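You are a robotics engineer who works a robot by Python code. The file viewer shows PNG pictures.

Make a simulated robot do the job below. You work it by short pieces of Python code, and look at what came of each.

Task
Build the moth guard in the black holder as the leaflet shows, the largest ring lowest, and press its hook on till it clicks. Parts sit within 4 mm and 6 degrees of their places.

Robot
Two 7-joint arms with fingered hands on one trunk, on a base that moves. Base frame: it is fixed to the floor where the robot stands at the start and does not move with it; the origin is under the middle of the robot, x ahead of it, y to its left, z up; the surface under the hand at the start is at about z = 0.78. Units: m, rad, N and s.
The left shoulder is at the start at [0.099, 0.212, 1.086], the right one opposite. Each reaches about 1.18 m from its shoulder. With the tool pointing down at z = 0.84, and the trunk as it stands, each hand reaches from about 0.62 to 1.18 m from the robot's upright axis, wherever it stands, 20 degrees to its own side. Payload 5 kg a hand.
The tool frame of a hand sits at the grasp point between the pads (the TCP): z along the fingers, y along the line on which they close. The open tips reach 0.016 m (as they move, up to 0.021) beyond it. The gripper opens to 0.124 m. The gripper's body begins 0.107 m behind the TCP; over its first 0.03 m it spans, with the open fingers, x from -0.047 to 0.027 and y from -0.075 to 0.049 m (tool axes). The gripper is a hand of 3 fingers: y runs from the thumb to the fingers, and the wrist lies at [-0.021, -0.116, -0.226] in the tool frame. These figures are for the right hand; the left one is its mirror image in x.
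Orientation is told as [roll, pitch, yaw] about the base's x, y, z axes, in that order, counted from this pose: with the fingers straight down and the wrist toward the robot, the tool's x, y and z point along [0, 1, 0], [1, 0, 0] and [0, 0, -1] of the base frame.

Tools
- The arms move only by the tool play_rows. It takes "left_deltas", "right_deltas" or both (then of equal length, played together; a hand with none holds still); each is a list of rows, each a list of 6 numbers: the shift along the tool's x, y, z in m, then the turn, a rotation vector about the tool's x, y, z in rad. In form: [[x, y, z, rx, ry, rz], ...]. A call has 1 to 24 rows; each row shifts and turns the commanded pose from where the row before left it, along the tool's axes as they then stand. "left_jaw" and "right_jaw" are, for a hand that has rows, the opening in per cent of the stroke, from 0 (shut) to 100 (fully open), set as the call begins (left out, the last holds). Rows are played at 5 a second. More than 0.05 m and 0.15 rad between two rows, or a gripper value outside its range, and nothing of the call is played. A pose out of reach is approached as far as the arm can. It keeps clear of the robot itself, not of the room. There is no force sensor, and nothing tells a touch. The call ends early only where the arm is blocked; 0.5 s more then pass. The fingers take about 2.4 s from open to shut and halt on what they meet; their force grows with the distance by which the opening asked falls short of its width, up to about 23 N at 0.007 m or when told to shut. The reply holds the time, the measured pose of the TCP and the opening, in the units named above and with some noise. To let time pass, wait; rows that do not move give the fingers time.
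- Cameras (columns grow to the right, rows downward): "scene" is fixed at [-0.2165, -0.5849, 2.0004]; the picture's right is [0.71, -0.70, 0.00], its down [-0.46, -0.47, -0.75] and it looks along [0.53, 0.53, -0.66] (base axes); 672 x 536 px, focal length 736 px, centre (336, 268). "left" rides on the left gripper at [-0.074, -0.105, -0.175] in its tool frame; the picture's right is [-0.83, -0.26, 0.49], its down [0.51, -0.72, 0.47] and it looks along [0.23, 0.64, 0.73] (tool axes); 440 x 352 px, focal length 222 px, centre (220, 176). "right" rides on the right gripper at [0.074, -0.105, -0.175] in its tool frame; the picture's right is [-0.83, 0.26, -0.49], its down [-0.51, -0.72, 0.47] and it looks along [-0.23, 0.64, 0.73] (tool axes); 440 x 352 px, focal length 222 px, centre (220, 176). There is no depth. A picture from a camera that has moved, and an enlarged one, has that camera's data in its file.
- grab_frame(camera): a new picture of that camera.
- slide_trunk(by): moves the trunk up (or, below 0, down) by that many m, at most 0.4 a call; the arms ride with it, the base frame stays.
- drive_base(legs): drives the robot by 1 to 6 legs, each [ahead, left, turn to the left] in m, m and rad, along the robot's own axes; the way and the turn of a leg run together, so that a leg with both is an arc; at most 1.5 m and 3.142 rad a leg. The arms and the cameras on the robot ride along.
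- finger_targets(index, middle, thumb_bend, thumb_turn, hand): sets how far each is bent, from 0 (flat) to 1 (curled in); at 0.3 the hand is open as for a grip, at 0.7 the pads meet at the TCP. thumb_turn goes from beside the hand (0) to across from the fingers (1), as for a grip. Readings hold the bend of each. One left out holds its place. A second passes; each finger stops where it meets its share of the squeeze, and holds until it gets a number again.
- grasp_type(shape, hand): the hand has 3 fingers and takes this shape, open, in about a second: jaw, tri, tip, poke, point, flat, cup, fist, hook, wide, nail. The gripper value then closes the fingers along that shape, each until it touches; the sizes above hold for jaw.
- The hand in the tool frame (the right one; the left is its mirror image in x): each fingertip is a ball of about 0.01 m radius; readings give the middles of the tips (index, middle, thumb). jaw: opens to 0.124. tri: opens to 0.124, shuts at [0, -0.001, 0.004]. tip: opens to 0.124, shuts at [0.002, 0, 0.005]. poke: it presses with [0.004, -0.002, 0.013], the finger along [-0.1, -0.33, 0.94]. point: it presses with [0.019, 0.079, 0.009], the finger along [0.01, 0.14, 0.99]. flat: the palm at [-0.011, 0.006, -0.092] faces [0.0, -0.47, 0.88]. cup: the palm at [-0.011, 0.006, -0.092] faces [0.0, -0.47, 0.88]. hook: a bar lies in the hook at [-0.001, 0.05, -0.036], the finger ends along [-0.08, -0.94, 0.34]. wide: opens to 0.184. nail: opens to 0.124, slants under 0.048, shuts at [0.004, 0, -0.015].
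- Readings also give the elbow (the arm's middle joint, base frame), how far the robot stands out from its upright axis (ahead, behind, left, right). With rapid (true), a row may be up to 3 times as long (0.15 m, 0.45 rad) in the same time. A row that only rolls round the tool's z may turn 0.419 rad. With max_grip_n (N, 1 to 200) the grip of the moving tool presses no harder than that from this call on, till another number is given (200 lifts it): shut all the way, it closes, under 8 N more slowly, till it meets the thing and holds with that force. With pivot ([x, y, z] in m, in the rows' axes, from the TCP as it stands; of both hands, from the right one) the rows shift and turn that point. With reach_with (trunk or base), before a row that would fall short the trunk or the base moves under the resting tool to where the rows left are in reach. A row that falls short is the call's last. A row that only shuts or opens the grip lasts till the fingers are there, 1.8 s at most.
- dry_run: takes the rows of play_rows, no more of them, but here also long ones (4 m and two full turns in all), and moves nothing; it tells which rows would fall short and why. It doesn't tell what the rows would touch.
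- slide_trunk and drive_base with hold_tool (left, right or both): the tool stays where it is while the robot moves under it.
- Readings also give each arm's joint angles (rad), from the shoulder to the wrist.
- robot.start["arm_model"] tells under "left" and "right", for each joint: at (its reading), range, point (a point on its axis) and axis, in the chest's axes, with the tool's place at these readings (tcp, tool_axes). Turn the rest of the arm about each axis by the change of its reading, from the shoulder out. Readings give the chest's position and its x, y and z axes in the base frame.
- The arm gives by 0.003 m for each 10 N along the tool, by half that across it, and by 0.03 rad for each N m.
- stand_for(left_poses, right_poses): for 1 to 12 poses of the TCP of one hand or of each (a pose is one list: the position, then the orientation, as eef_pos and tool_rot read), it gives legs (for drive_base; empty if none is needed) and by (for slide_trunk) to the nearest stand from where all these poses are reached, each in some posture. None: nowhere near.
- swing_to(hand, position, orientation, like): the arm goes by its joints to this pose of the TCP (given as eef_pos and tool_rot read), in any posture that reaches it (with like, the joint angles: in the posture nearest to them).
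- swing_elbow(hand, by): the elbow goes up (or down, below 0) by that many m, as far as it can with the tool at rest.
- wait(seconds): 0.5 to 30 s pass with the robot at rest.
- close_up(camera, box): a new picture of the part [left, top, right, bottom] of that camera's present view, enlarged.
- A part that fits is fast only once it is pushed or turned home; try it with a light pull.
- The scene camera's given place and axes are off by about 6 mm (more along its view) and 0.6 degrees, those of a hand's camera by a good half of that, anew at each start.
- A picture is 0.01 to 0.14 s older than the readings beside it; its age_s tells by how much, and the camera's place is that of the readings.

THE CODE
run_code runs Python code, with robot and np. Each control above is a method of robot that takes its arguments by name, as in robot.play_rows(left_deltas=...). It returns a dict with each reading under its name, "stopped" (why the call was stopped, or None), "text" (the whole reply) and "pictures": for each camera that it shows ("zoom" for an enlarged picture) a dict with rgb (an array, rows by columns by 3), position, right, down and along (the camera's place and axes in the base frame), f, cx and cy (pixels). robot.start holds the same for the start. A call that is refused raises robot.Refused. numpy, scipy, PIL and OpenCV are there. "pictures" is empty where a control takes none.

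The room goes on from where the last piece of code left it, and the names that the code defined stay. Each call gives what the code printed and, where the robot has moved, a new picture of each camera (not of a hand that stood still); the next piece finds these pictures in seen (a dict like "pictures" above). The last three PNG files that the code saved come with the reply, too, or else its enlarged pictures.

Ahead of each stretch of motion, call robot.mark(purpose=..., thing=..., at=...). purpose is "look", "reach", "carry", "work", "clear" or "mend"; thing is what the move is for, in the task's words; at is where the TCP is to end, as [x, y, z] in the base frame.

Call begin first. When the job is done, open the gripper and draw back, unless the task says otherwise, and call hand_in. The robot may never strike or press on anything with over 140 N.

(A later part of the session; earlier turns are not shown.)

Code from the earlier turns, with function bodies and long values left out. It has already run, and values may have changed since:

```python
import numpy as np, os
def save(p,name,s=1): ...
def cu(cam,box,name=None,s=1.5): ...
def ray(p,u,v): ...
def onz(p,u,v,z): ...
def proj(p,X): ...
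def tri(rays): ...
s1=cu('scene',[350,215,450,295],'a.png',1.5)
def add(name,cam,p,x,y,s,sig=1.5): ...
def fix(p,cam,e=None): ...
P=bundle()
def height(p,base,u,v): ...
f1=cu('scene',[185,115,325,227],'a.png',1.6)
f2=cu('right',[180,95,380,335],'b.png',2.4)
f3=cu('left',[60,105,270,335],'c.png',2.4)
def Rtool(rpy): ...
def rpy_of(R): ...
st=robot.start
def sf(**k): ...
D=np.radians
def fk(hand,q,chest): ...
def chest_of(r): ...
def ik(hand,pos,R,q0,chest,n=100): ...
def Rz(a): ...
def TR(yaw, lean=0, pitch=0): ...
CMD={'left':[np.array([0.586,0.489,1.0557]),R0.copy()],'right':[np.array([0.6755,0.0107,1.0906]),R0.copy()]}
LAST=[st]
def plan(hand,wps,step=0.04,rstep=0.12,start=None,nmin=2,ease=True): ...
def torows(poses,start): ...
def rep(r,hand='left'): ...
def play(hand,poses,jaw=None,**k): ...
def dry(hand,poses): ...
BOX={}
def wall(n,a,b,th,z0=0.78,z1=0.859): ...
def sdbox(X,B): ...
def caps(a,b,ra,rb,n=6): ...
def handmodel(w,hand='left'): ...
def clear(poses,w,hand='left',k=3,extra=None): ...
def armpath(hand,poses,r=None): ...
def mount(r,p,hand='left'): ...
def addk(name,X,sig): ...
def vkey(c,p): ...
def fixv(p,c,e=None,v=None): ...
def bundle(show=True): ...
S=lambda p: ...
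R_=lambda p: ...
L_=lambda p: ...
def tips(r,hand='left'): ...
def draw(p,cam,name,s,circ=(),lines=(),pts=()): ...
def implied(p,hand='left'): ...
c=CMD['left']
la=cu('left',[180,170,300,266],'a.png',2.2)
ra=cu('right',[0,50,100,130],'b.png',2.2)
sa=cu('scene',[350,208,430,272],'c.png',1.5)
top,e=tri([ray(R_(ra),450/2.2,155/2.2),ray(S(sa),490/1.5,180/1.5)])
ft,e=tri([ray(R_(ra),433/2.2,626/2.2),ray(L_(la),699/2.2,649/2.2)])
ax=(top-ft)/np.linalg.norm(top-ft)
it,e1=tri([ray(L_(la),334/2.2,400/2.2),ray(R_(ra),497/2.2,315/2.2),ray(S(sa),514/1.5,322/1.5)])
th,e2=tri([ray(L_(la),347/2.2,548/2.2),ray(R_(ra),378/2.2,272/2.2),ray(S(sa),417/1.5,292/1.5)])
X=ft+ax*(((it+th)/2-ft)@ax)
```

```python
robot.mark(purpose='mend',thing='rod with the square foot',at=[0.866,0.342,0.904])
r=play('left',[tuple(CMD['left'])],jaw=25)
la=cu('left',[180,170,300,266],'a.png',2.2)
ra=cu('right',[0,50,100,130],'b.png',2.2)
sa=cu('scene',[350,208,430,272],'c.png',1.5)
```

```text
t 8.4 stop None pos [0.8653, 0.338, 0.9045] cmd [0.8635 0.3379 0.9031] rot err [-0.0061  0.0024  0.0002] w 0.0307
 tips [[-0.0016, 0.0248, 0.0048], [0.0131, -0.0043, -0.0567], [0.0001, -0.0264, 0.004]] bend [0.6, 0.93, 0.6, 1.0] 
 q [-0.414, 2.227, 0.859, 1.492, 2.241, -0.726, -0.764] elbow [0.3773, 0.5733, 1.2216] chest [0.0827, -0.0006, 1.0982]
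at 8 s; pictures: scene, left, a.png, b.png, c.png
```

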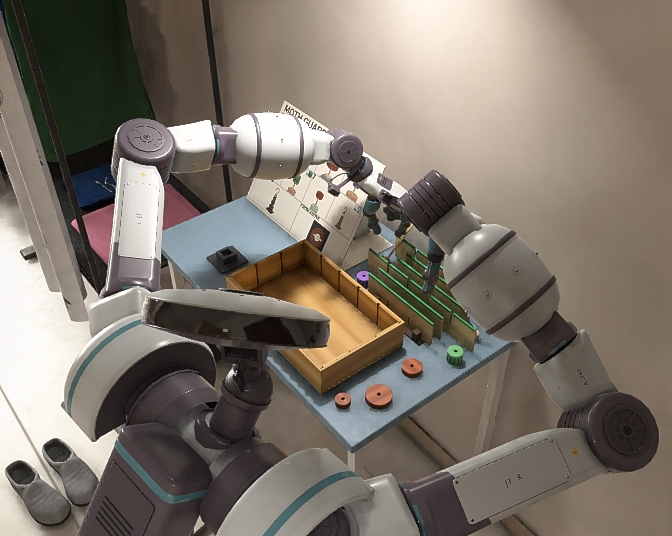

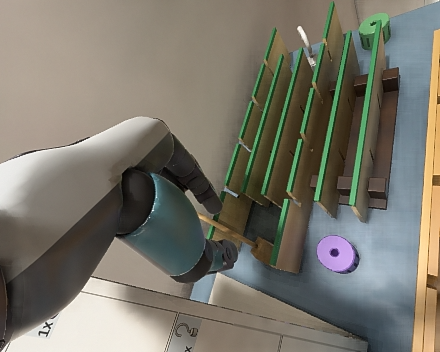

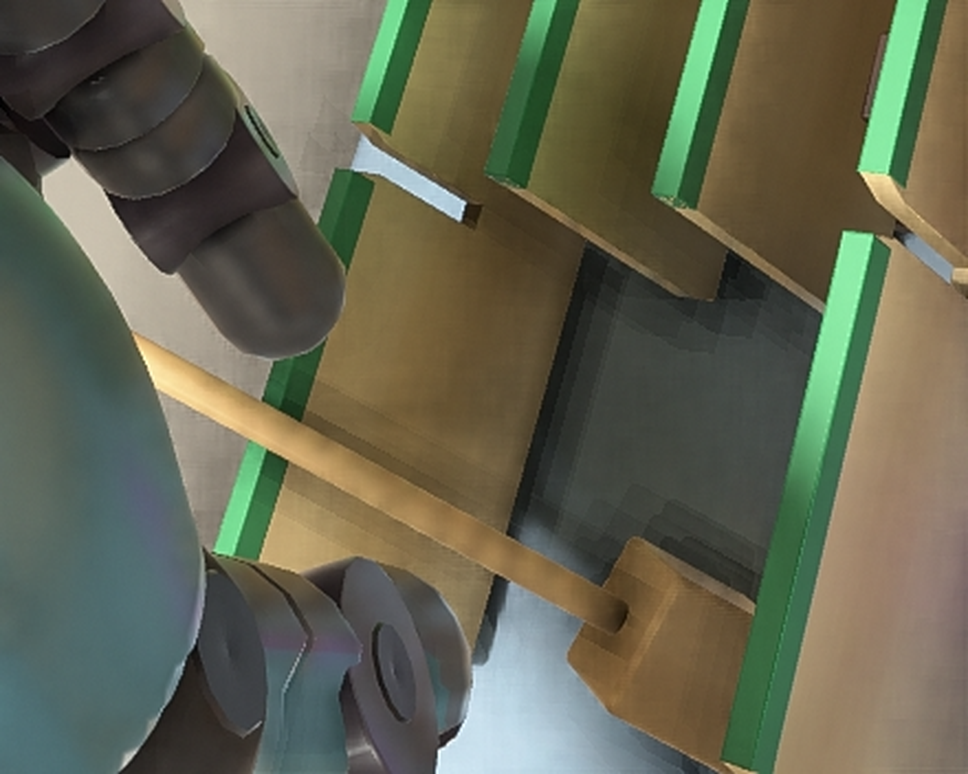

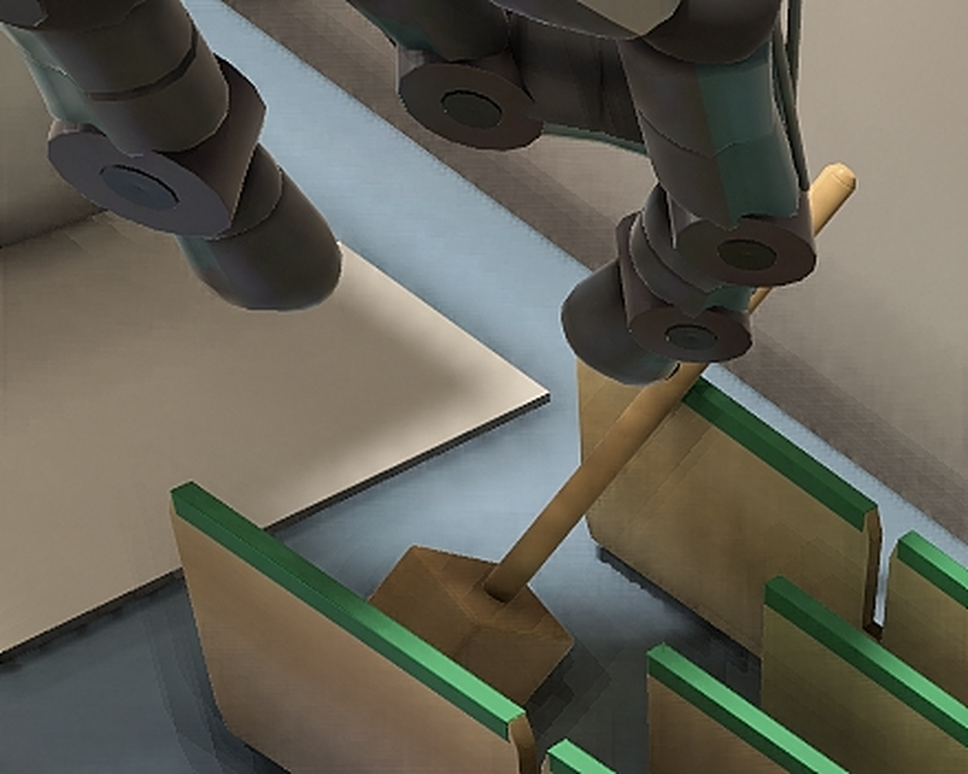

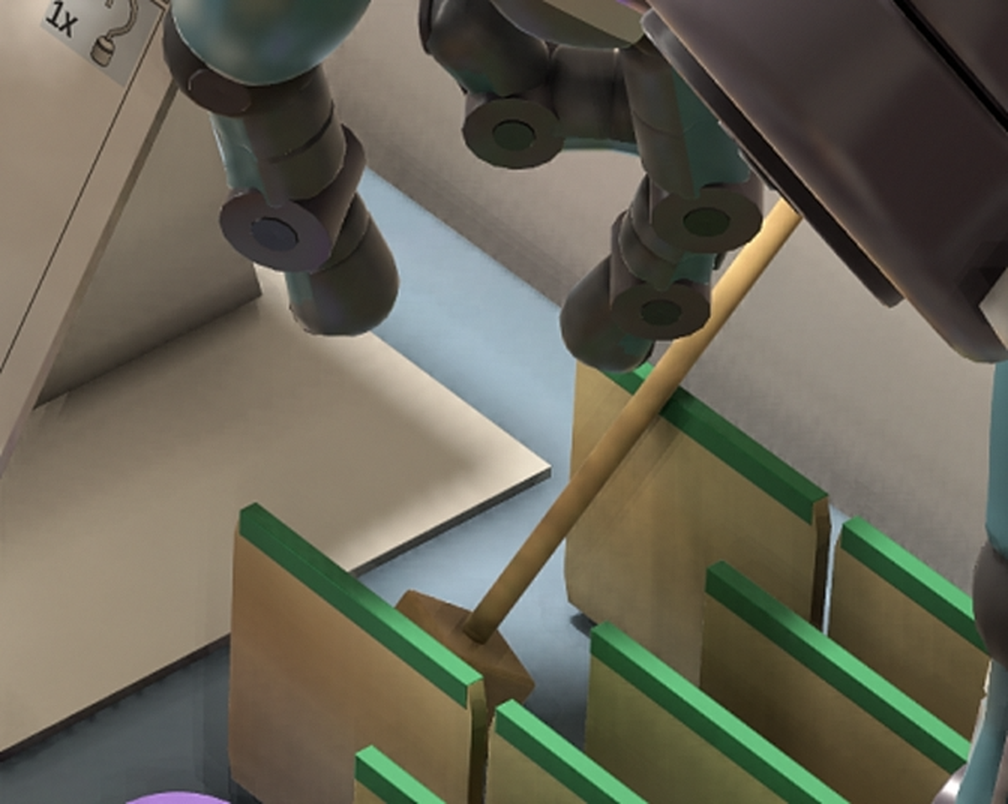

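```python
ra2=cu('right',[0,50,110,138],'a.png',2.2)
ft,e=tri([ray(R_(ra),497/2.2,588/2.2),ray(L_(la),613/2.2,610/2.2),ray(S(sa),478/1.5,630/1.5)]);print(ft,e)
def plane(q,a,b,s):
    o,d1=ray(q,a[0]/s,a[1]/s);_,d2=ray(q,b[0]/s,b[1]/s);n=np.cross(d1,d2);return o,n/np.linalg.norm(n)
pls=[plane(R_(ra),(497,588),(842,175),2.2),plane(L_(la),(613,610),(145,357),2.2),plane(S(sa),(478,630),(790,210),1.5)]
N=np.array([n for o,n in pls]);u_,sv,vt=np.linalg.svd(N);ax=vt[2]*np.sign(vt[2][2]);print(ax,sv,'tilt',np.degrees(np.arccos(ax[2])),'heading',np.degrees(np.arctan2(ax[1],ax[0])))
top,e=tri([ray(R_(ra),842/2.2,175/2.2),(ft,ax)]);print(top,e,np.linalg.norm(top-ft))
print('wall foot',[onz(R_(f2),x/2.4,y/2.4,0.0) for x,y in [(130,590),(470,812),(1000,830)]])
wz=cu('right',[150,240,330,352],'b.png',2.2)
ws=cu('scene',[380,340,580,500],'c.png',1.5)
```

```text
[0.8778 0.3426 0.8075] [0.0004, 0.0004, 0.0006]
[ 0.5471 -0.2265  0.8058] [1.6573 0.5032 0.0034] tilt 36.31051540033598 heading -22.48928209884473
[0.9439 0.3153 0.9049] [0.0001, 0.0001] 0.1209428594332869
wall foot [array([ 0.9353, -0.1989,  0.    ]), array([ 0.8476, -0.895 ,  0.    ]), array([ 1.3199, -2.5659, -0.    ])]
at 8 s; pictures: a.png, b.png, c.png
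```

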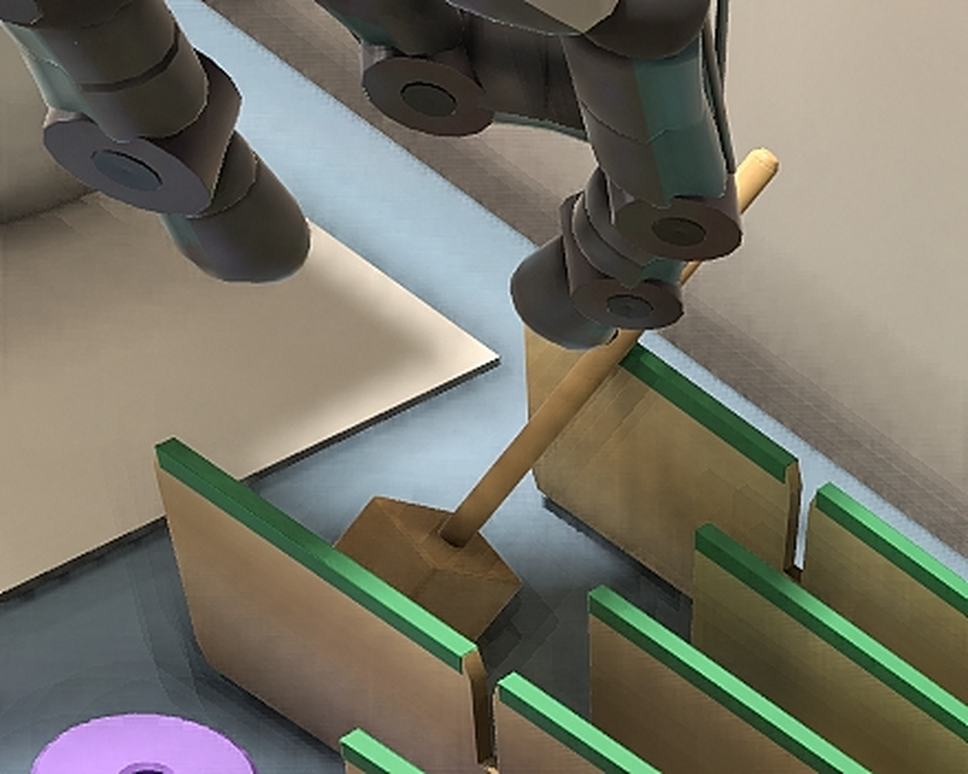

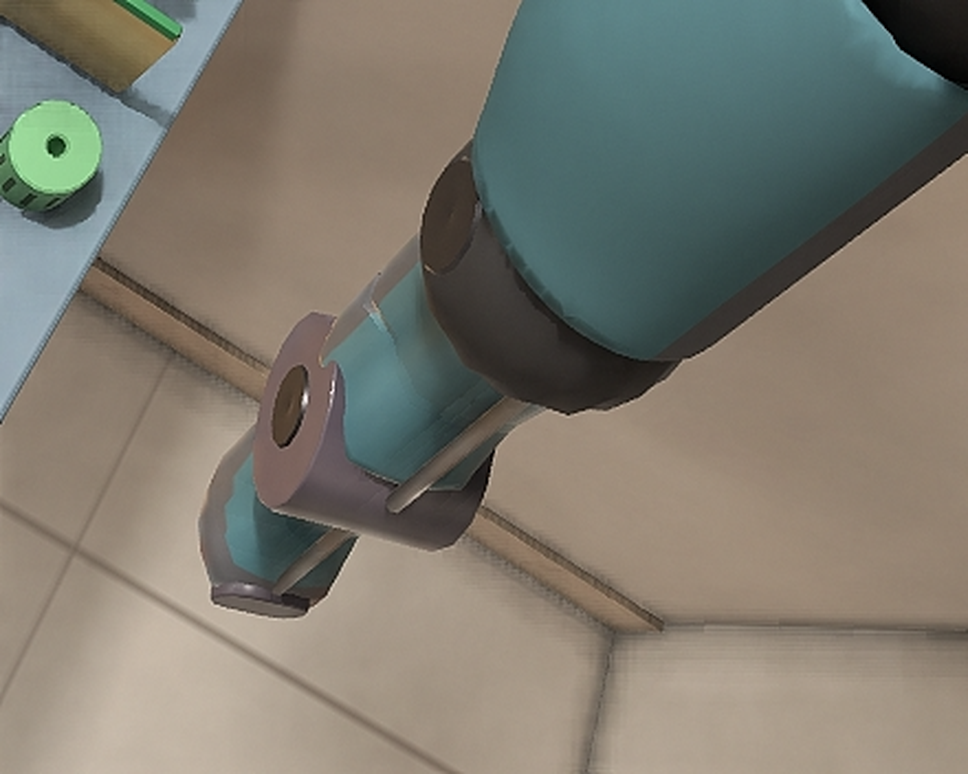

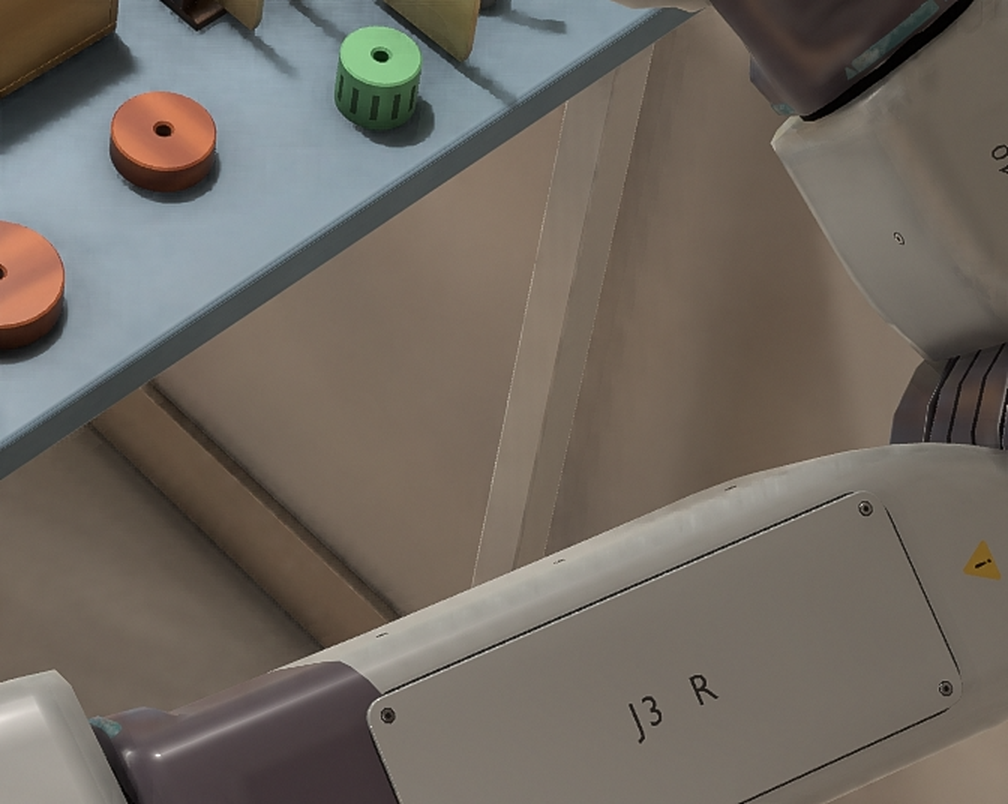

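```python
def line2(pa,pb):
    (o1,n1),(o2,n2)=pa,pb; d=np.cross(n1,n2);d/=np.linalg.norm(d)
    X=np.linalg.solve(np.array([n1,n2,[0,1,0]]),[n1@o1,n2@o2,0.0]);return X,d
print('skirt bottom',line2(plane(S(ws),(90,428),(322,648),1.5),plane(R_(wz),(80,292),(612,636),2.2)))
print('skirt top',line2(plane(S(ws),(158,383),(400,612),1.5),plane(R_(wz),(102,257),(662,622),2.2)))
print([onz(S(ws),x/1.5,y/1.5,0) for x,y in [(90,428),(322,648)]],[onz(R_(wz),x/2.2,y/2.2,0) for x,y in [(80,292),(612,636)]])
print('table far edge',[onz(R_(ra),x/2.2,y/2.2,0.782) for x,y in [(235,0),(968,545)]])
wall('wall',(0.962+0.122*1.5+0.05,1.5),(0.962-0.122*0.8+0.05,-0.8),0.1,0,2.2)
hd=np.array([np.cos(D(-22.5)),np.sin(D(-22.5)),0]);lat=np.array([-hd[1],hd[0],0]);piv=np.array([0.8737,0.3443,0.7817])
def rodpt(th,L): return piv+hd*(-0.0117*np.cos(D(th))+L*np.sin(D(th)))+np.array([0,0,1])*(0.0117*np.sin(D(th))+L*np.cos(D(th)))
print(rodpt(36.3,0.1455),top)
for lean in (0,5,8):
    R=TR(-22.5,lean)
    print(lean,clear([(rodpt(0,0.125)-R@[0,0,0.005],R)],0.02),'\n   ',clear([(rodpt(36.3,0.1455)+hd*0.013+[0,0,-0.012]-R@[0,0.031,0.008],R)],0.04))
R=TR(-22.5,5);print(clear([(np.array([0.875,0.322,0.965]),R)],0.124))
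```

```text
skirt bottom (array([0.9541, 0.    , 0.0031]), array([ 0.1379,  0.989 , -0.0528]))
skirt top (array([0.9723, 0.    , 0.0689]), array([0.1164, 0.9931, 0.011 ]))
[array([0.9954, 0.36  , 0.    ]), array([0.9715, 0.143 , 0.    ])] [array([ 0.9321, -0.1876,  0.    ]), array([ 0.845 , -0.8975,  0.    ])]
table far edge [array([1.0074, 0.5064, 0.782 ]), array([0.9806, 0.2985, 0.782 ])]
[0.9446 0.3149 0.9059] [0.9439 0.3153 0.9049]
0 [('leaflet', (0.0084, 0, [0.022, 0.017, -0.107])), ('d3', (0.0331, 0, [0.0, -0.02, 0.011])), ('d6', (0.0439, 0, [0.016, 0.019, 0.007]))] 
    [('leaflet', (-0.0002, 0, [0.02, -0.075, -0.165])), ('wall', (0.0115, 0, [0.017, 0.044, -0.088])), ('d6', (0.0233, 0, [0.0, -0.03, 0.011]))]
5 [('leaflet', (0.018, 0, [0.022, 0.017, -0.107])), ('d3', (0.0332, 0, [0.0, -0.02, 0.011])), ('d6', (0.045, 0, [0.016, 0.019, 0.007]))] 
    [('leaflet', (0.0117, 0, [0.02, -0.075, -0.165])), ('wall', (0.0137, 0, [0.017, 0.044, -0.088])), ('d6', (0.0233, 0, [0.0, -0.03, 0.011]))]
8 [('leaflet', (0.0238, 0, [0.022, 0.017, -0.107])), ('d3', (0.0333, 0, [0.0, -0.02, 0.011])), ('d6', (0.0458, 0, [0.016, 0.019, 0.007]))] 
    [('wall', (0.0151, 0, [0.017, 0.044, -0.088])), ('leaflet', (0.0192, 0, [0.02, -0.075, -0.165])), ('d6', (0.0233, 0, [0.0, -0.03, 0.011]))]
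[('wall', (0.0412, 0, [0.016, 0.071, -0.01])), ('leaflet', (0.0484, 0, [0.022, 0.017, -0.107])), ('d6', (0.0919, 0, [-0.008, 0.071, 0.006]))]
at 8 s; pictures: none, as the robot has not moved
```

```python
robot.mark(purpose='mend',thing='rod with the square foot',at=[0.925,0.322,0.90])
Rr=TR(-22.5,7)
c=CMD['left']
poses=plan('left',[(c[0]+[0,-0.002,0.03],TR(-50,8)),(np.array([0.872,0.326,0.962]),Rr)],step=0.025)
print(clear(poses,0.03))
r=play('left',poses)
r=robot.grasp_type(shape='tri',hand='left');LAST.append(r);rep(r)
OFF=np.array([0.004,0.0,0.001])
pre=rodpt(36.3,0.1455)+hd*0.013+[0,0,0.028]-Rr@[0,0.031,0.008]-OFF
poses=plan('left',[(pre,Rr)],step=0.009)
print(len(poses),clear(poses,0.04),clear(poses[:5],0.1))
r=play('left',poses,jaw=33)
la=cu('left',[170,150,310,290],'a.png',2.2)
ra=cu('right',[20,20,130,130],'b.png',2.2)
sa=cu('scene',[360,195,450,275],'c.png',1.5)
```

```text
[('leaflet', (0.0251, 0, [0.0, -0.027, -0.024])), ('d3', (0.0351, 0, [0.0, -0.025, 0.011])), ('d6', (0.041, 0, [0.016, 0.024, 0.008]))]
t 10.4 stop None pos [0.872, 0.3263, 0.9627] cmd [0.872 0.326 0.962] rot err [-0.0003 -0.0032  0.0023] w 0.0311
 tips [[-0.0016, 0.0248, 0.0048], [0.0131, -0.0043, -0.0567], [-0.0005, -0.0264, 0.0033]] bend [0.59, 0.93, 0.6, 1.0] 
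 q [-0.155, 2.374, 0.592, 1.611, 1.871, -0.606, 0.199] elbow [0.372, 0.5303, 1.3196] chest [0.0822, -0.0007, 1.0987]
t 11.3 stop None pos [0.8719, 0.3267, 0.9622] cmd [0.872 0.326 0.962] rot err [-0.0005 -0.0012  0.0043] w 0.1154
 tips [[-0.0116, 0.0667, 0.0064], [0.0117, 0.0679, 0.0048], [-0.0001, -0.072, 0.0023]] bend [0.32, 0.33, 0.33, 0.97] 
 q [-0.155, 2.374, 0.592, 1.611, 1.871, -0.604, 0.197] elbow [0.372, 0.5303, 1.3196] chest [0.0822, -0.0004, 1.0986]
9 [('wall', (0.0186, 8, [0.017, 0.044, -0.088])), ('leaflet', (0.0373, 8, [0.022, -0.037, -0.135])), ('d6', (0.0618, 8, [0.0, -0.03, 0.011]))] [('wall', (0.0248, 4, [0.016, 0.061, -0.007])), ('leaflet', (0.0384, 4, [0.0, -0.06, 0.007])), ('d3', (0.0748, 4, [0.0, -0.06, 0.007]))]
t 13.6 stop None pos [0.9243, 0.3214, 0.9413] cmd [0.9236 0.3209 0.9408] rot err [-0.0005 -0.0012  0.0043] w 0.0417
 tips [[-0.0121, 0.0297, 0.0057], [0.0127, 0.0292, 0.0039], [0.0008, -0.0307, 0.003]] bend [0.57, 0.58, 0.56, 1.0] 
 q [-0.311, 2.416, 0.703, 1.452, 1.892, -0.625, 0.129] elbow [0.4171, 0.5105, 1.2835] chest [0.0819, -0.0004, 1.0992]
at 14 s; pictures: scene, left, a.png, b.png, c.png
```

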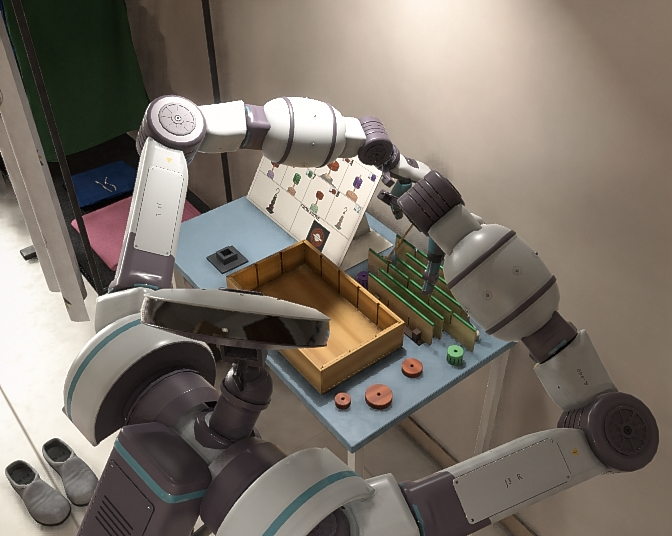

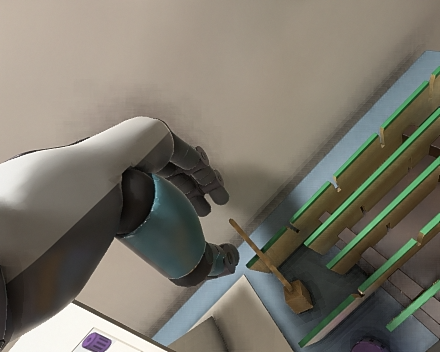

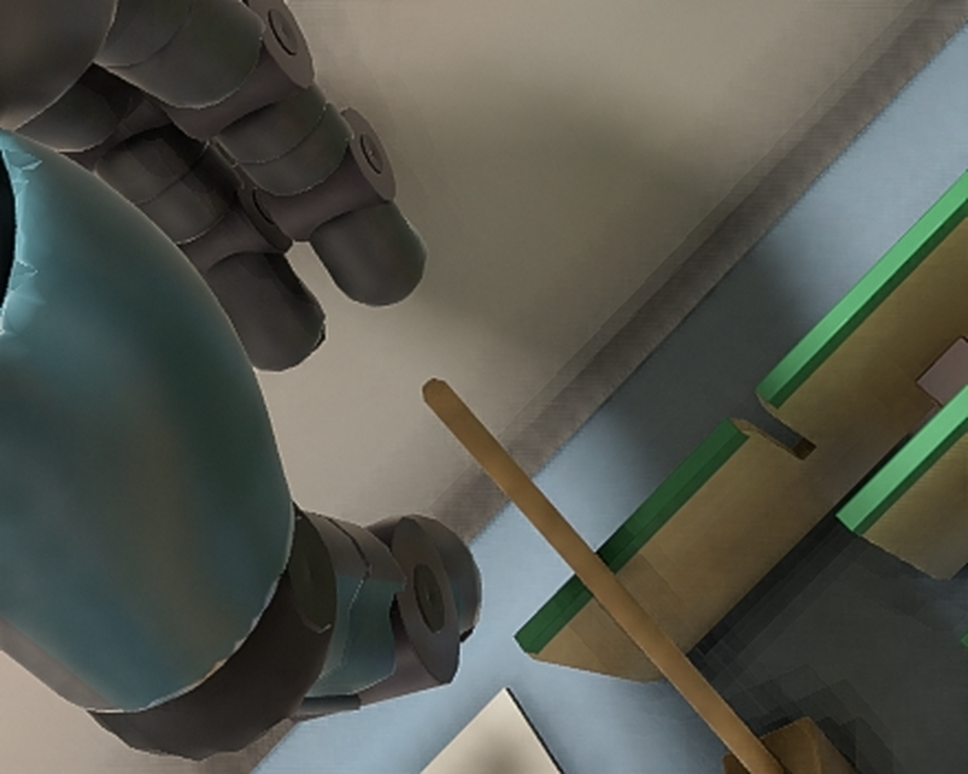

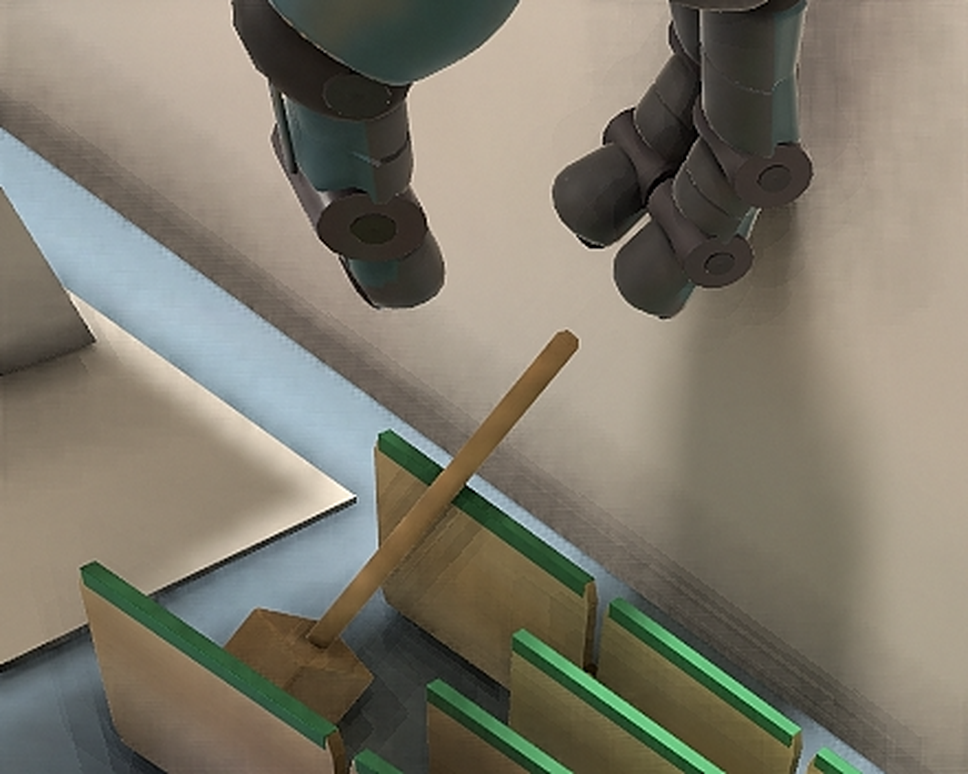

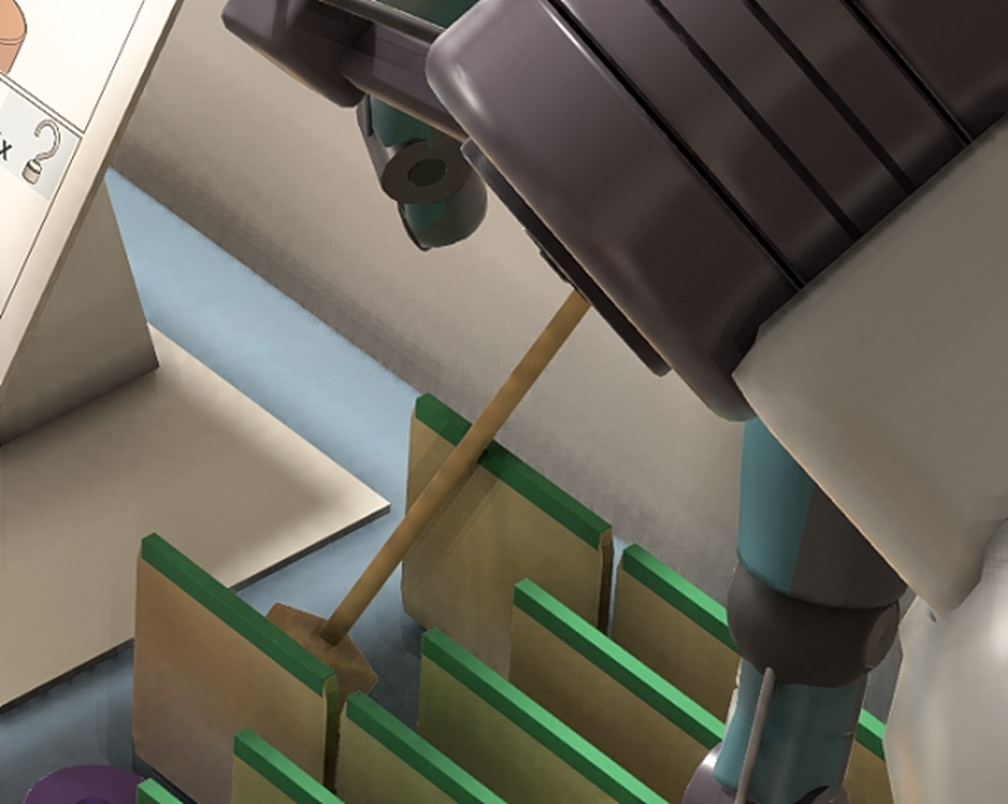

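```python
top,e=tri([ray(L_(la),431/2.2,384/2.2),ray(R_(ra),570/2.2,336/2.2)]);print('rod top',top,e)
c=CMD['left']
for n,a,b in [('index',(378,256),(655,272)),('middle',(274,320),(595,200)),('thumb',(428,580),(402,270))]:
    X,e=tri([ray(L_(la),a[0]/2.2,a[1]/2.2),ray(R_(ra),b[0]/2.2,b[1]/2.2)]);print(n,X,e,c[1].T@(X-c[0]))
r=robot.finger_targets(index=0.61,hand='left');LAST.append(r);rep(r);print(r['text'])
```

```text
rod top [0.9462 0.3169 0.9034] [0.0006, 0.0006]
index [0.954  0.3002 0.9331] [0.0015, 0.0015] [-0.0084  0.0361  0.0068]
middle [0.9641 0.324  0.9347] [0.0011, 0.0011] [0.0175 0.0363 0.0084]
thumb [0.9004 0.333  0.934 ] [0.0015, 0.0015] [ 0.0014 -0.026   0.007 ]
t 14.4 stop None pos [0.9242, 0.3215, 0.9414] cmd [0.9236 0.3209 0.9408] rot err [-0.0005 -0.0012  0.0043] w 0.0405
 tips [[-0.0089, 0.0241, 0.0047], [0.0127, 0.0292, 0.0039], [0.0008, -0.0307, 0.003]] bend [0.61, 0.57, 0.56, 1.0] 
 q [-0.309, 2.416, 0.703, 1.454, 1.892, -0.623, 0.131] elbow [0.4171, 0.5105, 1.2835] chest [0.0819, -0.0003, 1.0992]
clock: 14.4
left_eef_pos: [0.9242, 0.3215, 0.9414]
left_tool_rot: [0.121, 0.0, -0.397]
left_gripper_width: 0.0405
left_shape: fingers
left_bend: [0.61, 0.57, 0.56, 1.0]
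left_fingertips: [[-0.0089, 0.0241, 0.0047], [0.0127, 0.0292, 0.0039], [0.0008, -0.0307, 0.003]]
left_joint angles: [-0.309, 2.416, 0.703, 1.454, 1.892, -0.623, 0.131]
left_elbow: [0.4171, 0.5105, 1.2835]
right_eef_pos: [0.6751, 0.0108, 1.0906]
right_tool_rot: [0.0, -0.001, 0.0]
right_gripper_width: 0.1238
right_shape: jaw
right_bend: [0.3, 0.3, 0.3, 0.97]
right_fingertips: [[0.01, 0.0714, 0.0042], [-0.0159, 0.0714, 0.005], [-0.0006, -0.073, 0.0022]]
right_joint angles: [2.161, 0.443, -0.99, 2.012, 1.073, -2.009, 1.272]
right_elbow: [0.542, -0.3895, 1.0903]
trunk travel left (down, up): [-0.275, 0.288]
robot x, y, heading: [0.0009, 0.0022, -0.0]
stands out: [1.003, 0.297, 0.607, 0.478]
chest position: [0.0819, -0.0003, 1.0992]
chest axes: [[0.8081, 0.0, -0.5891], [0.0, 1.0, 0.0], [0.5891, 0.0, 0.8081]]
at 14 s; pictures: scene
```

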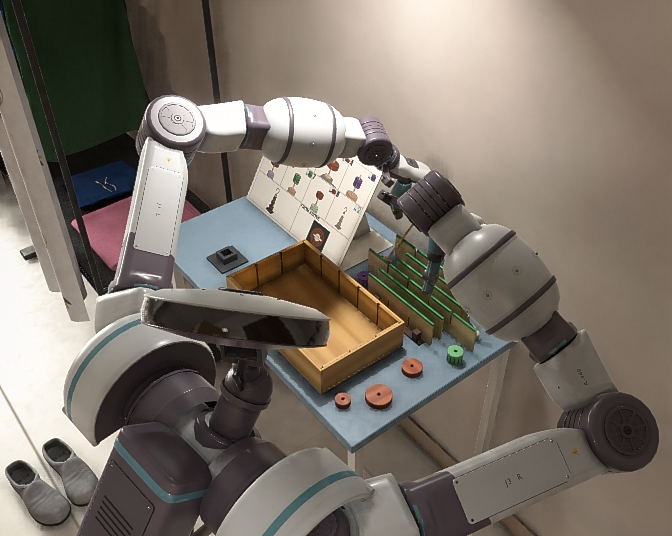

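```python
VS=np.array([.0009]*3+[.0015]*3)
def addtips(tag,r,obs,hand='left',sig=0.0013):
    T=tips(r,hand)
    for i,n in enumerate(['i','m','t']):
        if n in obs:
            addk(tag+n,T[i],sig*(1.5 if n=='t' else 1))
            for cam,p,x,y,s,sg in obs[n]: add(tag+n,cam,p,x,y,s,sg)
addtips('L0',st,{'i':[('left',f3,688,240,2.4,3),('scene',f1,753,584,1.6,3)],'m':[('left',f3,625,277,2.4,3),('scene',f1,697,555,1.6,3)],'t':[('left',f3,812,752,2.4,6),('scene',f1,353,775,1.6,4)]})
addtips('R0',st,{'i':[('right',f2,367,252,2.4,3)],'m':[('right',f2,430,283,2.4,3)],'t':[('right',f2,250,752,2.4,6),('scene',s1,780,765,1.5,6)]},hand='right')
addtips('L1',LAST[-2],{'i':[('left',la,378,256,2.2,3),('right',ra,655,272,2.2,3)],'m':[('left',la,274,320,2.2,3),('right',ra,595,200,2.2,3)],'t':[('left',la,428,580,2.2,8),('right',ra,402,270,2.2,5),('scene',sa,447,210,1.5,5)]})
add('stand','left',la,506,688,2.2);add('d6l','left',la,519,642,2.2,2.5);add('d5l','left',la,841,520,2.2,2.5)
add('leantop','left',la,431,384,2.2);add('leantop','right',ra,570,336,2.2)
bundle()
print(tips(LAST[-2]))
```

```text
rms 0.562882289985193 max 2.282423505852345 {'scene': array([ 0.0016,  0.0001, -0.0087,  0.0105, -0.0055,  0.0008]), 'right': array([-0.0047,  0.0015,  0.0018,  0.0019, -0.003 , -0.0062]), 'left': array([ 0.0007, -0.0017, -0.0047,  0.0005,  0.0005,  0.0028])}
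L0i [0.6579 0.4808 1.0521] [0.001  0.0009 0.001 ]
L0m [0.6582 0.5061 1.0505] [0.001  0.0009 0.001 ]
L0t [0.5129 0.4894 1.0524] [0.0011 0.0013 0.0015]
L1i [0.9478 0.2998 0.9351] [0.001  0.0007 0.001 ]
L1m [0.956  0.3225 0.9387] [0.001  0.0008 0.001 ]
L1t [0.8954 0.3324 0.9363] [0.0013 0.0011 0.0014]
R0i [0.7466 0.0205 1.0865] [0.0011 0.0009 0.0011]
R0m [ 0.7482 -0.0045  1.087 ] [0.0011 0.001  0.0011]
R0t [0.6012 0.0104 1.0873] [0.0011 0.0011 0.0013]
d1l [0.7582 0.3005 0.8566] [0.0009 0.0006 0.0013]
d1r [0.7337 0.0816 0.8566] [0.0009 0.0007 0.0013]
d2l [0.788  0.2971 0.8568] [0.0009 0.0006 0.0013]
d2r [0.7633 0.0784 0.8568] [0.001  0.0007 0.0013]
d3l [0.826  0.3634 0.8565] [0.001  0.0007 0.0013]
d3r [0.7851 0.0053 0.8568] [0.001  0.0008 0.0013]
d4l [0.8479 0.2902 0.8567] [0.001  0.0006 0.0013]
d4r [0.8228 0.0713 0.8563] [0.0011 0.0007 0.0013]
d5l [0.8777 0.2868 0.8566] [0.0011 0.0006 0.0013]
d5r [0.8527 0.0682 0.8566] [0.0011 0.0008 0.0013]
d6l [0.9154 0.3533 0.8564] [0.0012 0.0008 0.0014]
d6r [ 0.8745 -0.005   0.8566] [0.0012 0.0009 0.0014]
drFL [0.7359 0.5028 0.8569] [0.0015 0.0012 0.0018]
drNL [0.5093 0.5299 0.8569] [0.001  0.0012 0.0017]
green [0.7428 0.0216 0.8106] [0.001  0.0008 0.0014]
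hNL [0.5633 0.6959 0.784 ] [0.0018 0.003  0.0035]
large [0.5425 0.0646 0.7965] [0.0009 0.0008 0.0015]
leantop [0.9399 0.3162 0.9064] [0.0016 0.0009 0.002 ]
med [0.6524 0.0677 0.7964] [0.001  0.0008 0.0015]
purple [0.7812 0.3376 0.8106] [0.0009 0.0007 0.0014]
rodfoot [0.8648 0.3394 0.8048] [0.0011 0.0007 0.0016]
rodtop [0.8648 0.3396 0.928 ] [0.001  0.0007 0.0012]
stand [0.9471 0.3883 0.7831] [0.0013 0.0008 0.0017]
[[0.9473 0.2995 0.9342]
 [0.9563 0.3222 0.939 ]
 [0.8964 0.3343 0.9384]]
at 14 s; pictures: none, as the robot has not moved
```

```python
def rebuild():
    for i in range(1,7): wall('d%d'%i,P['d%dl'%i],P['d%dr'%i],0.0045,z1=0.857)
rebuild()
sh=np.array([-0.0025,0.0025,0])
for k in ('dr0','dr1','dr2','dr3','leaflet'): BOX[k]=(BOX[k][0]+sh,)+BOX[k][1:]
wall('wall',(0.967+0.12*1.5+0.05,1.5),(0.967-0.12*0.8+0.05,-0.8),0.1,0,2.2)
piv=np.array([0.8702,0.3455,0.7817]); print(rodpt(36.0,0.1455),P['leantop'])
for pt in (-12,12): print(pt,TR(-22.5,7,pt)[:,2])
Rh=TR(-22.5,7,-12); assert Rh[0,2]>0.15
G=np.array([0.002,0.013,0.004]); OFF=np.array([0.0007,0.0005,0.0005])
pre=P['leantop']+hd*0.013+[0,0,0.024]-Rh@G-OFF
poses=plan('left',[(pre,Rh)],step=0.01,rstep=0.06)
print(len(poses),clear(poses,0.01),clear([(pre-[0,0,0.04],Rh)],0.01))
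r=play('left',poses,jaw=6)
r=robot.finger_targets(index=0.68,thumb_bend=0.52,hand='left');LAST.append(r);rep(r)
la=cu('left',[170,150,310,290],'a.png',2.2)
ra=cu('right',[20,20,130,130],'b.png',2.2)
```

```text
[0.9405 0.3164 0.9063] [0.9399 0.3162 0.9064]
-12 [ 0.2377  0.0306 -0.9709]
12 [-0.1465  0.1897 -0.9709]
6 [('wall', (0.0232, 0, [0.017, 0.044, -0.088])), ('leaflet', (0.0303, 5, [0.022, -0.037, -0.135])), ('d6', (0.051, 5, [0.0, -0.015, 0.01]))] [('d6', (0.0135, 0, [0.0, -0.015, 0.01])), ('leaflet', (0.0143, 0, [0.02, -0.075, -0.165])), ('wall', (0.0267, 0, [0.017, 0.044, -0.088]))]
t 16.1 stop None pos [0.9385, 0.3134, 0.9305] cmd [0.9379 0.3139 0.9309] rot err [ 0.003  -0.0015 -0.0012] w 0.006
 tips [[-0.0125, 0.0133, 0.0047], [0.011, 0.0128, 0.0042], [-0.0008, -0.0156, 0.0035]] bend [0.68, 0.68, 0.69, 1.0] 
 q [-0.293, 2.374, 0.644, 1.541, 1.689, -0.358, 0.314] elbow [0.4051, 0.5277, 1.2806] chest [0.0834, -0.0002, 1.0977]
t 17.5 stop None pos [0.9386, 0.3135, 0.9303] cmd [0.9379 0.3139 0.9309] rot err [ 0.0049 -0.0028  0.    ] w 0.0376
 tips [[-0.0096, 0.0131, 0.005], [0.0122, 0.0139, 0.006], [0.0033, -0.0389, 0.0032]] bend [0.68, 0.68, 0.6, 1.0] 
 q [-0.295, 2.374, 0.644, 1.541, 1.689, -0.358, 0.314] elbow [0.4051, 0.5277, 1.2806] chest [0.0836, -0.0001, 1.0977]
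at 17 s; pictures: scene, left, a.png, b.png
```

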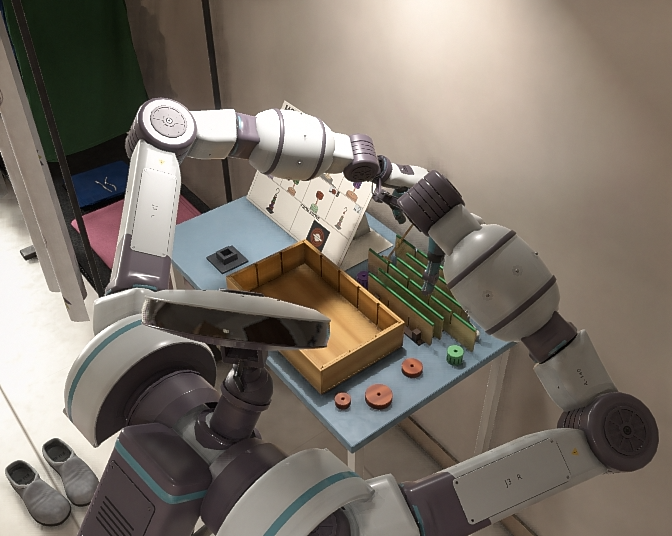

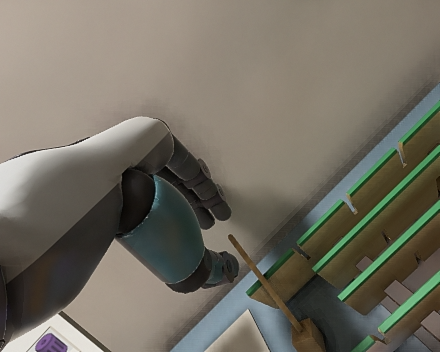

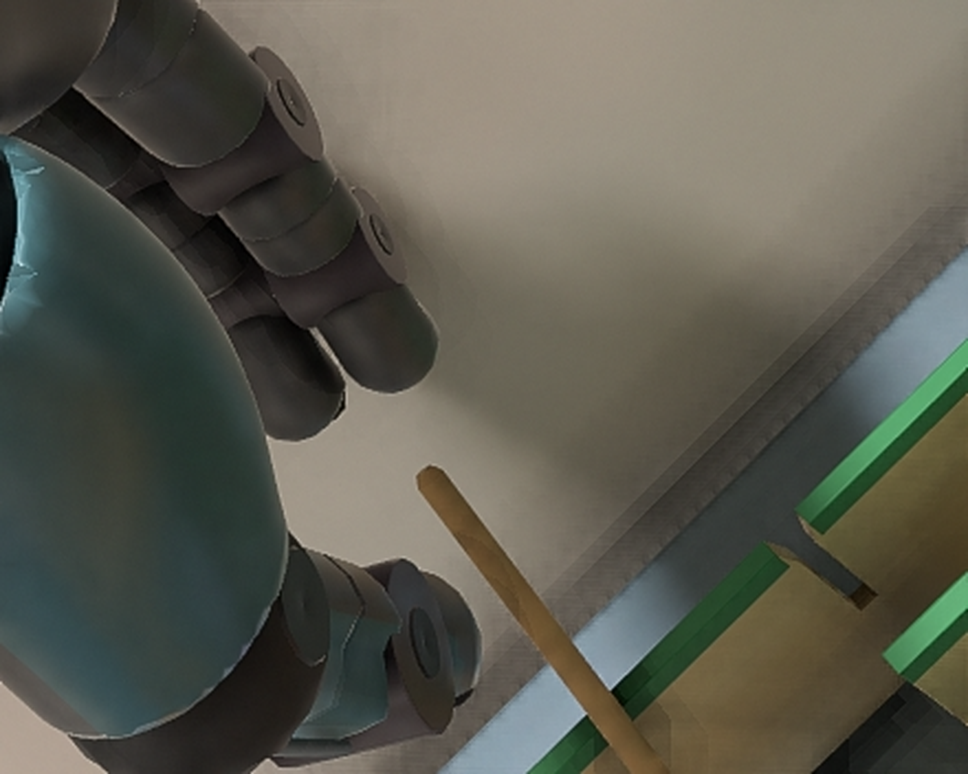

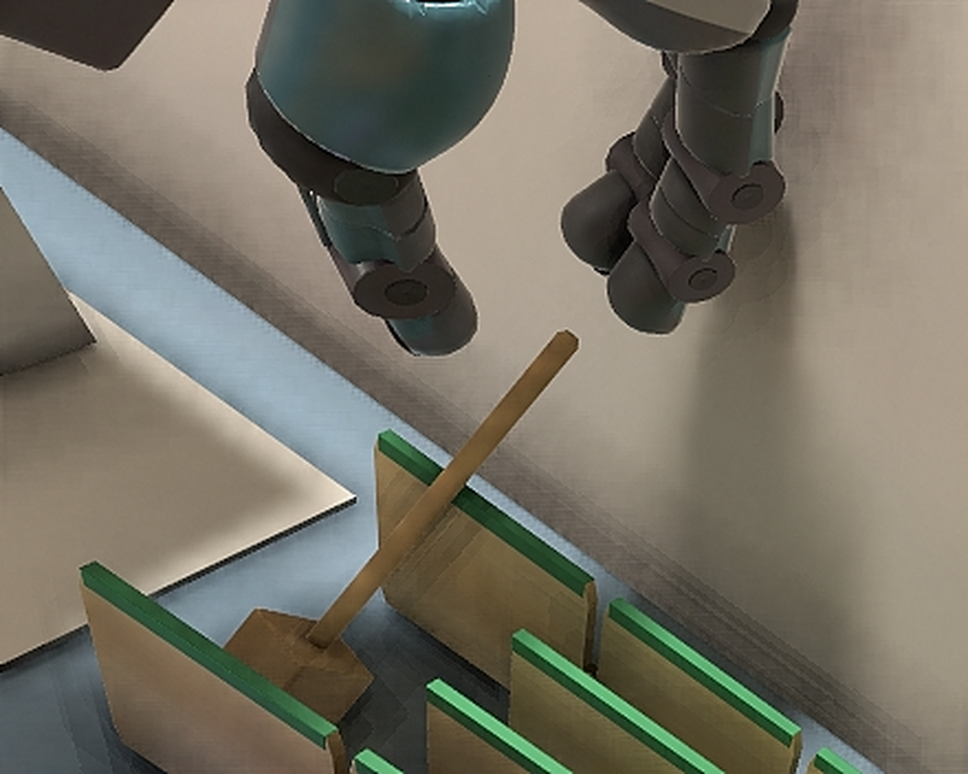

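```python
top,e=tri([ray(L_(la),427/2.2,473/2.2),ray(R_(ra),570/2.2,336/2.2)]);print('rod top',top,e)
c=CMD['left'];F=[]
for n,a,b in [('index',(388,342),(646,294)),('middle',(293,390),(600,228))]:
    X,e=tri([ray(L_(la),a[0]/2.2,a[1]/2.2),ray(R_(ra),b[0]/2.2,b[1]/2.2)]);print(n,X,e,c[1].T@(X-c[0]));F.append(X)
gm=np.mean(F,0); print('groove-top',(gm-top)@hd,(gm-top)@lat,(gm-top)[2]); print(tips(LAST[-1])[:2].mean(0)-top)
G=c[1].T@(gm-c[0]); print(G)
```

```text
rod top [0.9389 0.3156 0.9072] [0.0006, 0.0006]
index [0.9489 0.3013 0.9269] [0.0009, 0.0009] [-0.0079  0.014   0.0061]
middle [0.9567 0.3202 0.9308] [0.001, 0.001] [0.0129 0.0143 0.0048]
groove-top 0.01465620038772393 0.0008946222415595164 0.021647105541354072
[ 0.0135 -0.0061  0.0206]
[0.0025 0.0142 0.0055]
at 17 s; pictures: none, as the robot has not moved
```

```python
G=np.array([0.002,0.0138,0.0053])
piv=piv+(top-rodpt(36,0.1455))*[1,1,0]
def groove(th,L,gap=0.0068): return rodpt(th,L)+gap*(hd*np.cos(D(th))-np.array([0,0,1])*np.sin(D(th)))
def hp(X,pt): R=TR(-22.5,7,pt); return (X-R@G,R)
print(groove(36,0.132)-top, groove(27,0.130)-top)
wps=[hp(top+hd*0.012+[0,0,0.002],-10),hp(top+hd*0.007+[0,0,-0.013],-8),hp(groove(36,0.132),-7),hp(groove(32,0.131),-6),hp(groove(27,0.130),-4)]
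poses=plan('left',wps,step=0.007,rstep=0.05)
print(len(poses),clear(poses,0.01))
r=play('left',poses)
la=cu('left',[170,170,330,330],'a.png',2.2)
ra=cu('right',[15,35,115,135],'b.png',2.2)
```

```text
[-0.0022  0.0009 -0.0158] [-0.0198  0.0082 -0.0074]
12 [('d6', (0.0147, 7, [0.0, -0.015, 0.01])), ('leaflet', (0.019, 5, [0.02, -0.075, -0.165])), ('wall', (0.0257, 3, [0.017, 0.044, -0.088]))]
t 20.3 stop None pos [0.9059, 0.3277, 0.9051] cmd [0.9051 0.3269 0.9038] rot err [-0.0035 -0.0014 -0.0017] w 0.0374
 tips [[-0.0096, 0.0131, 0.005], [0.0122, 0.0139, 0.006], [0.0033, -0.0379, 0.0036]] bend [0.68, 0.68, 0.6, 1.0] 
 q [-0.288, 2.363, 0.63, 1.567, 1.745, -0.475, 0.264] elbow [0.4006, 0.5329, 1.2795] chest [0.0836, -0.0001, 1.0977]
at 20 s; pictures: scene, left, a.png, b.png
```

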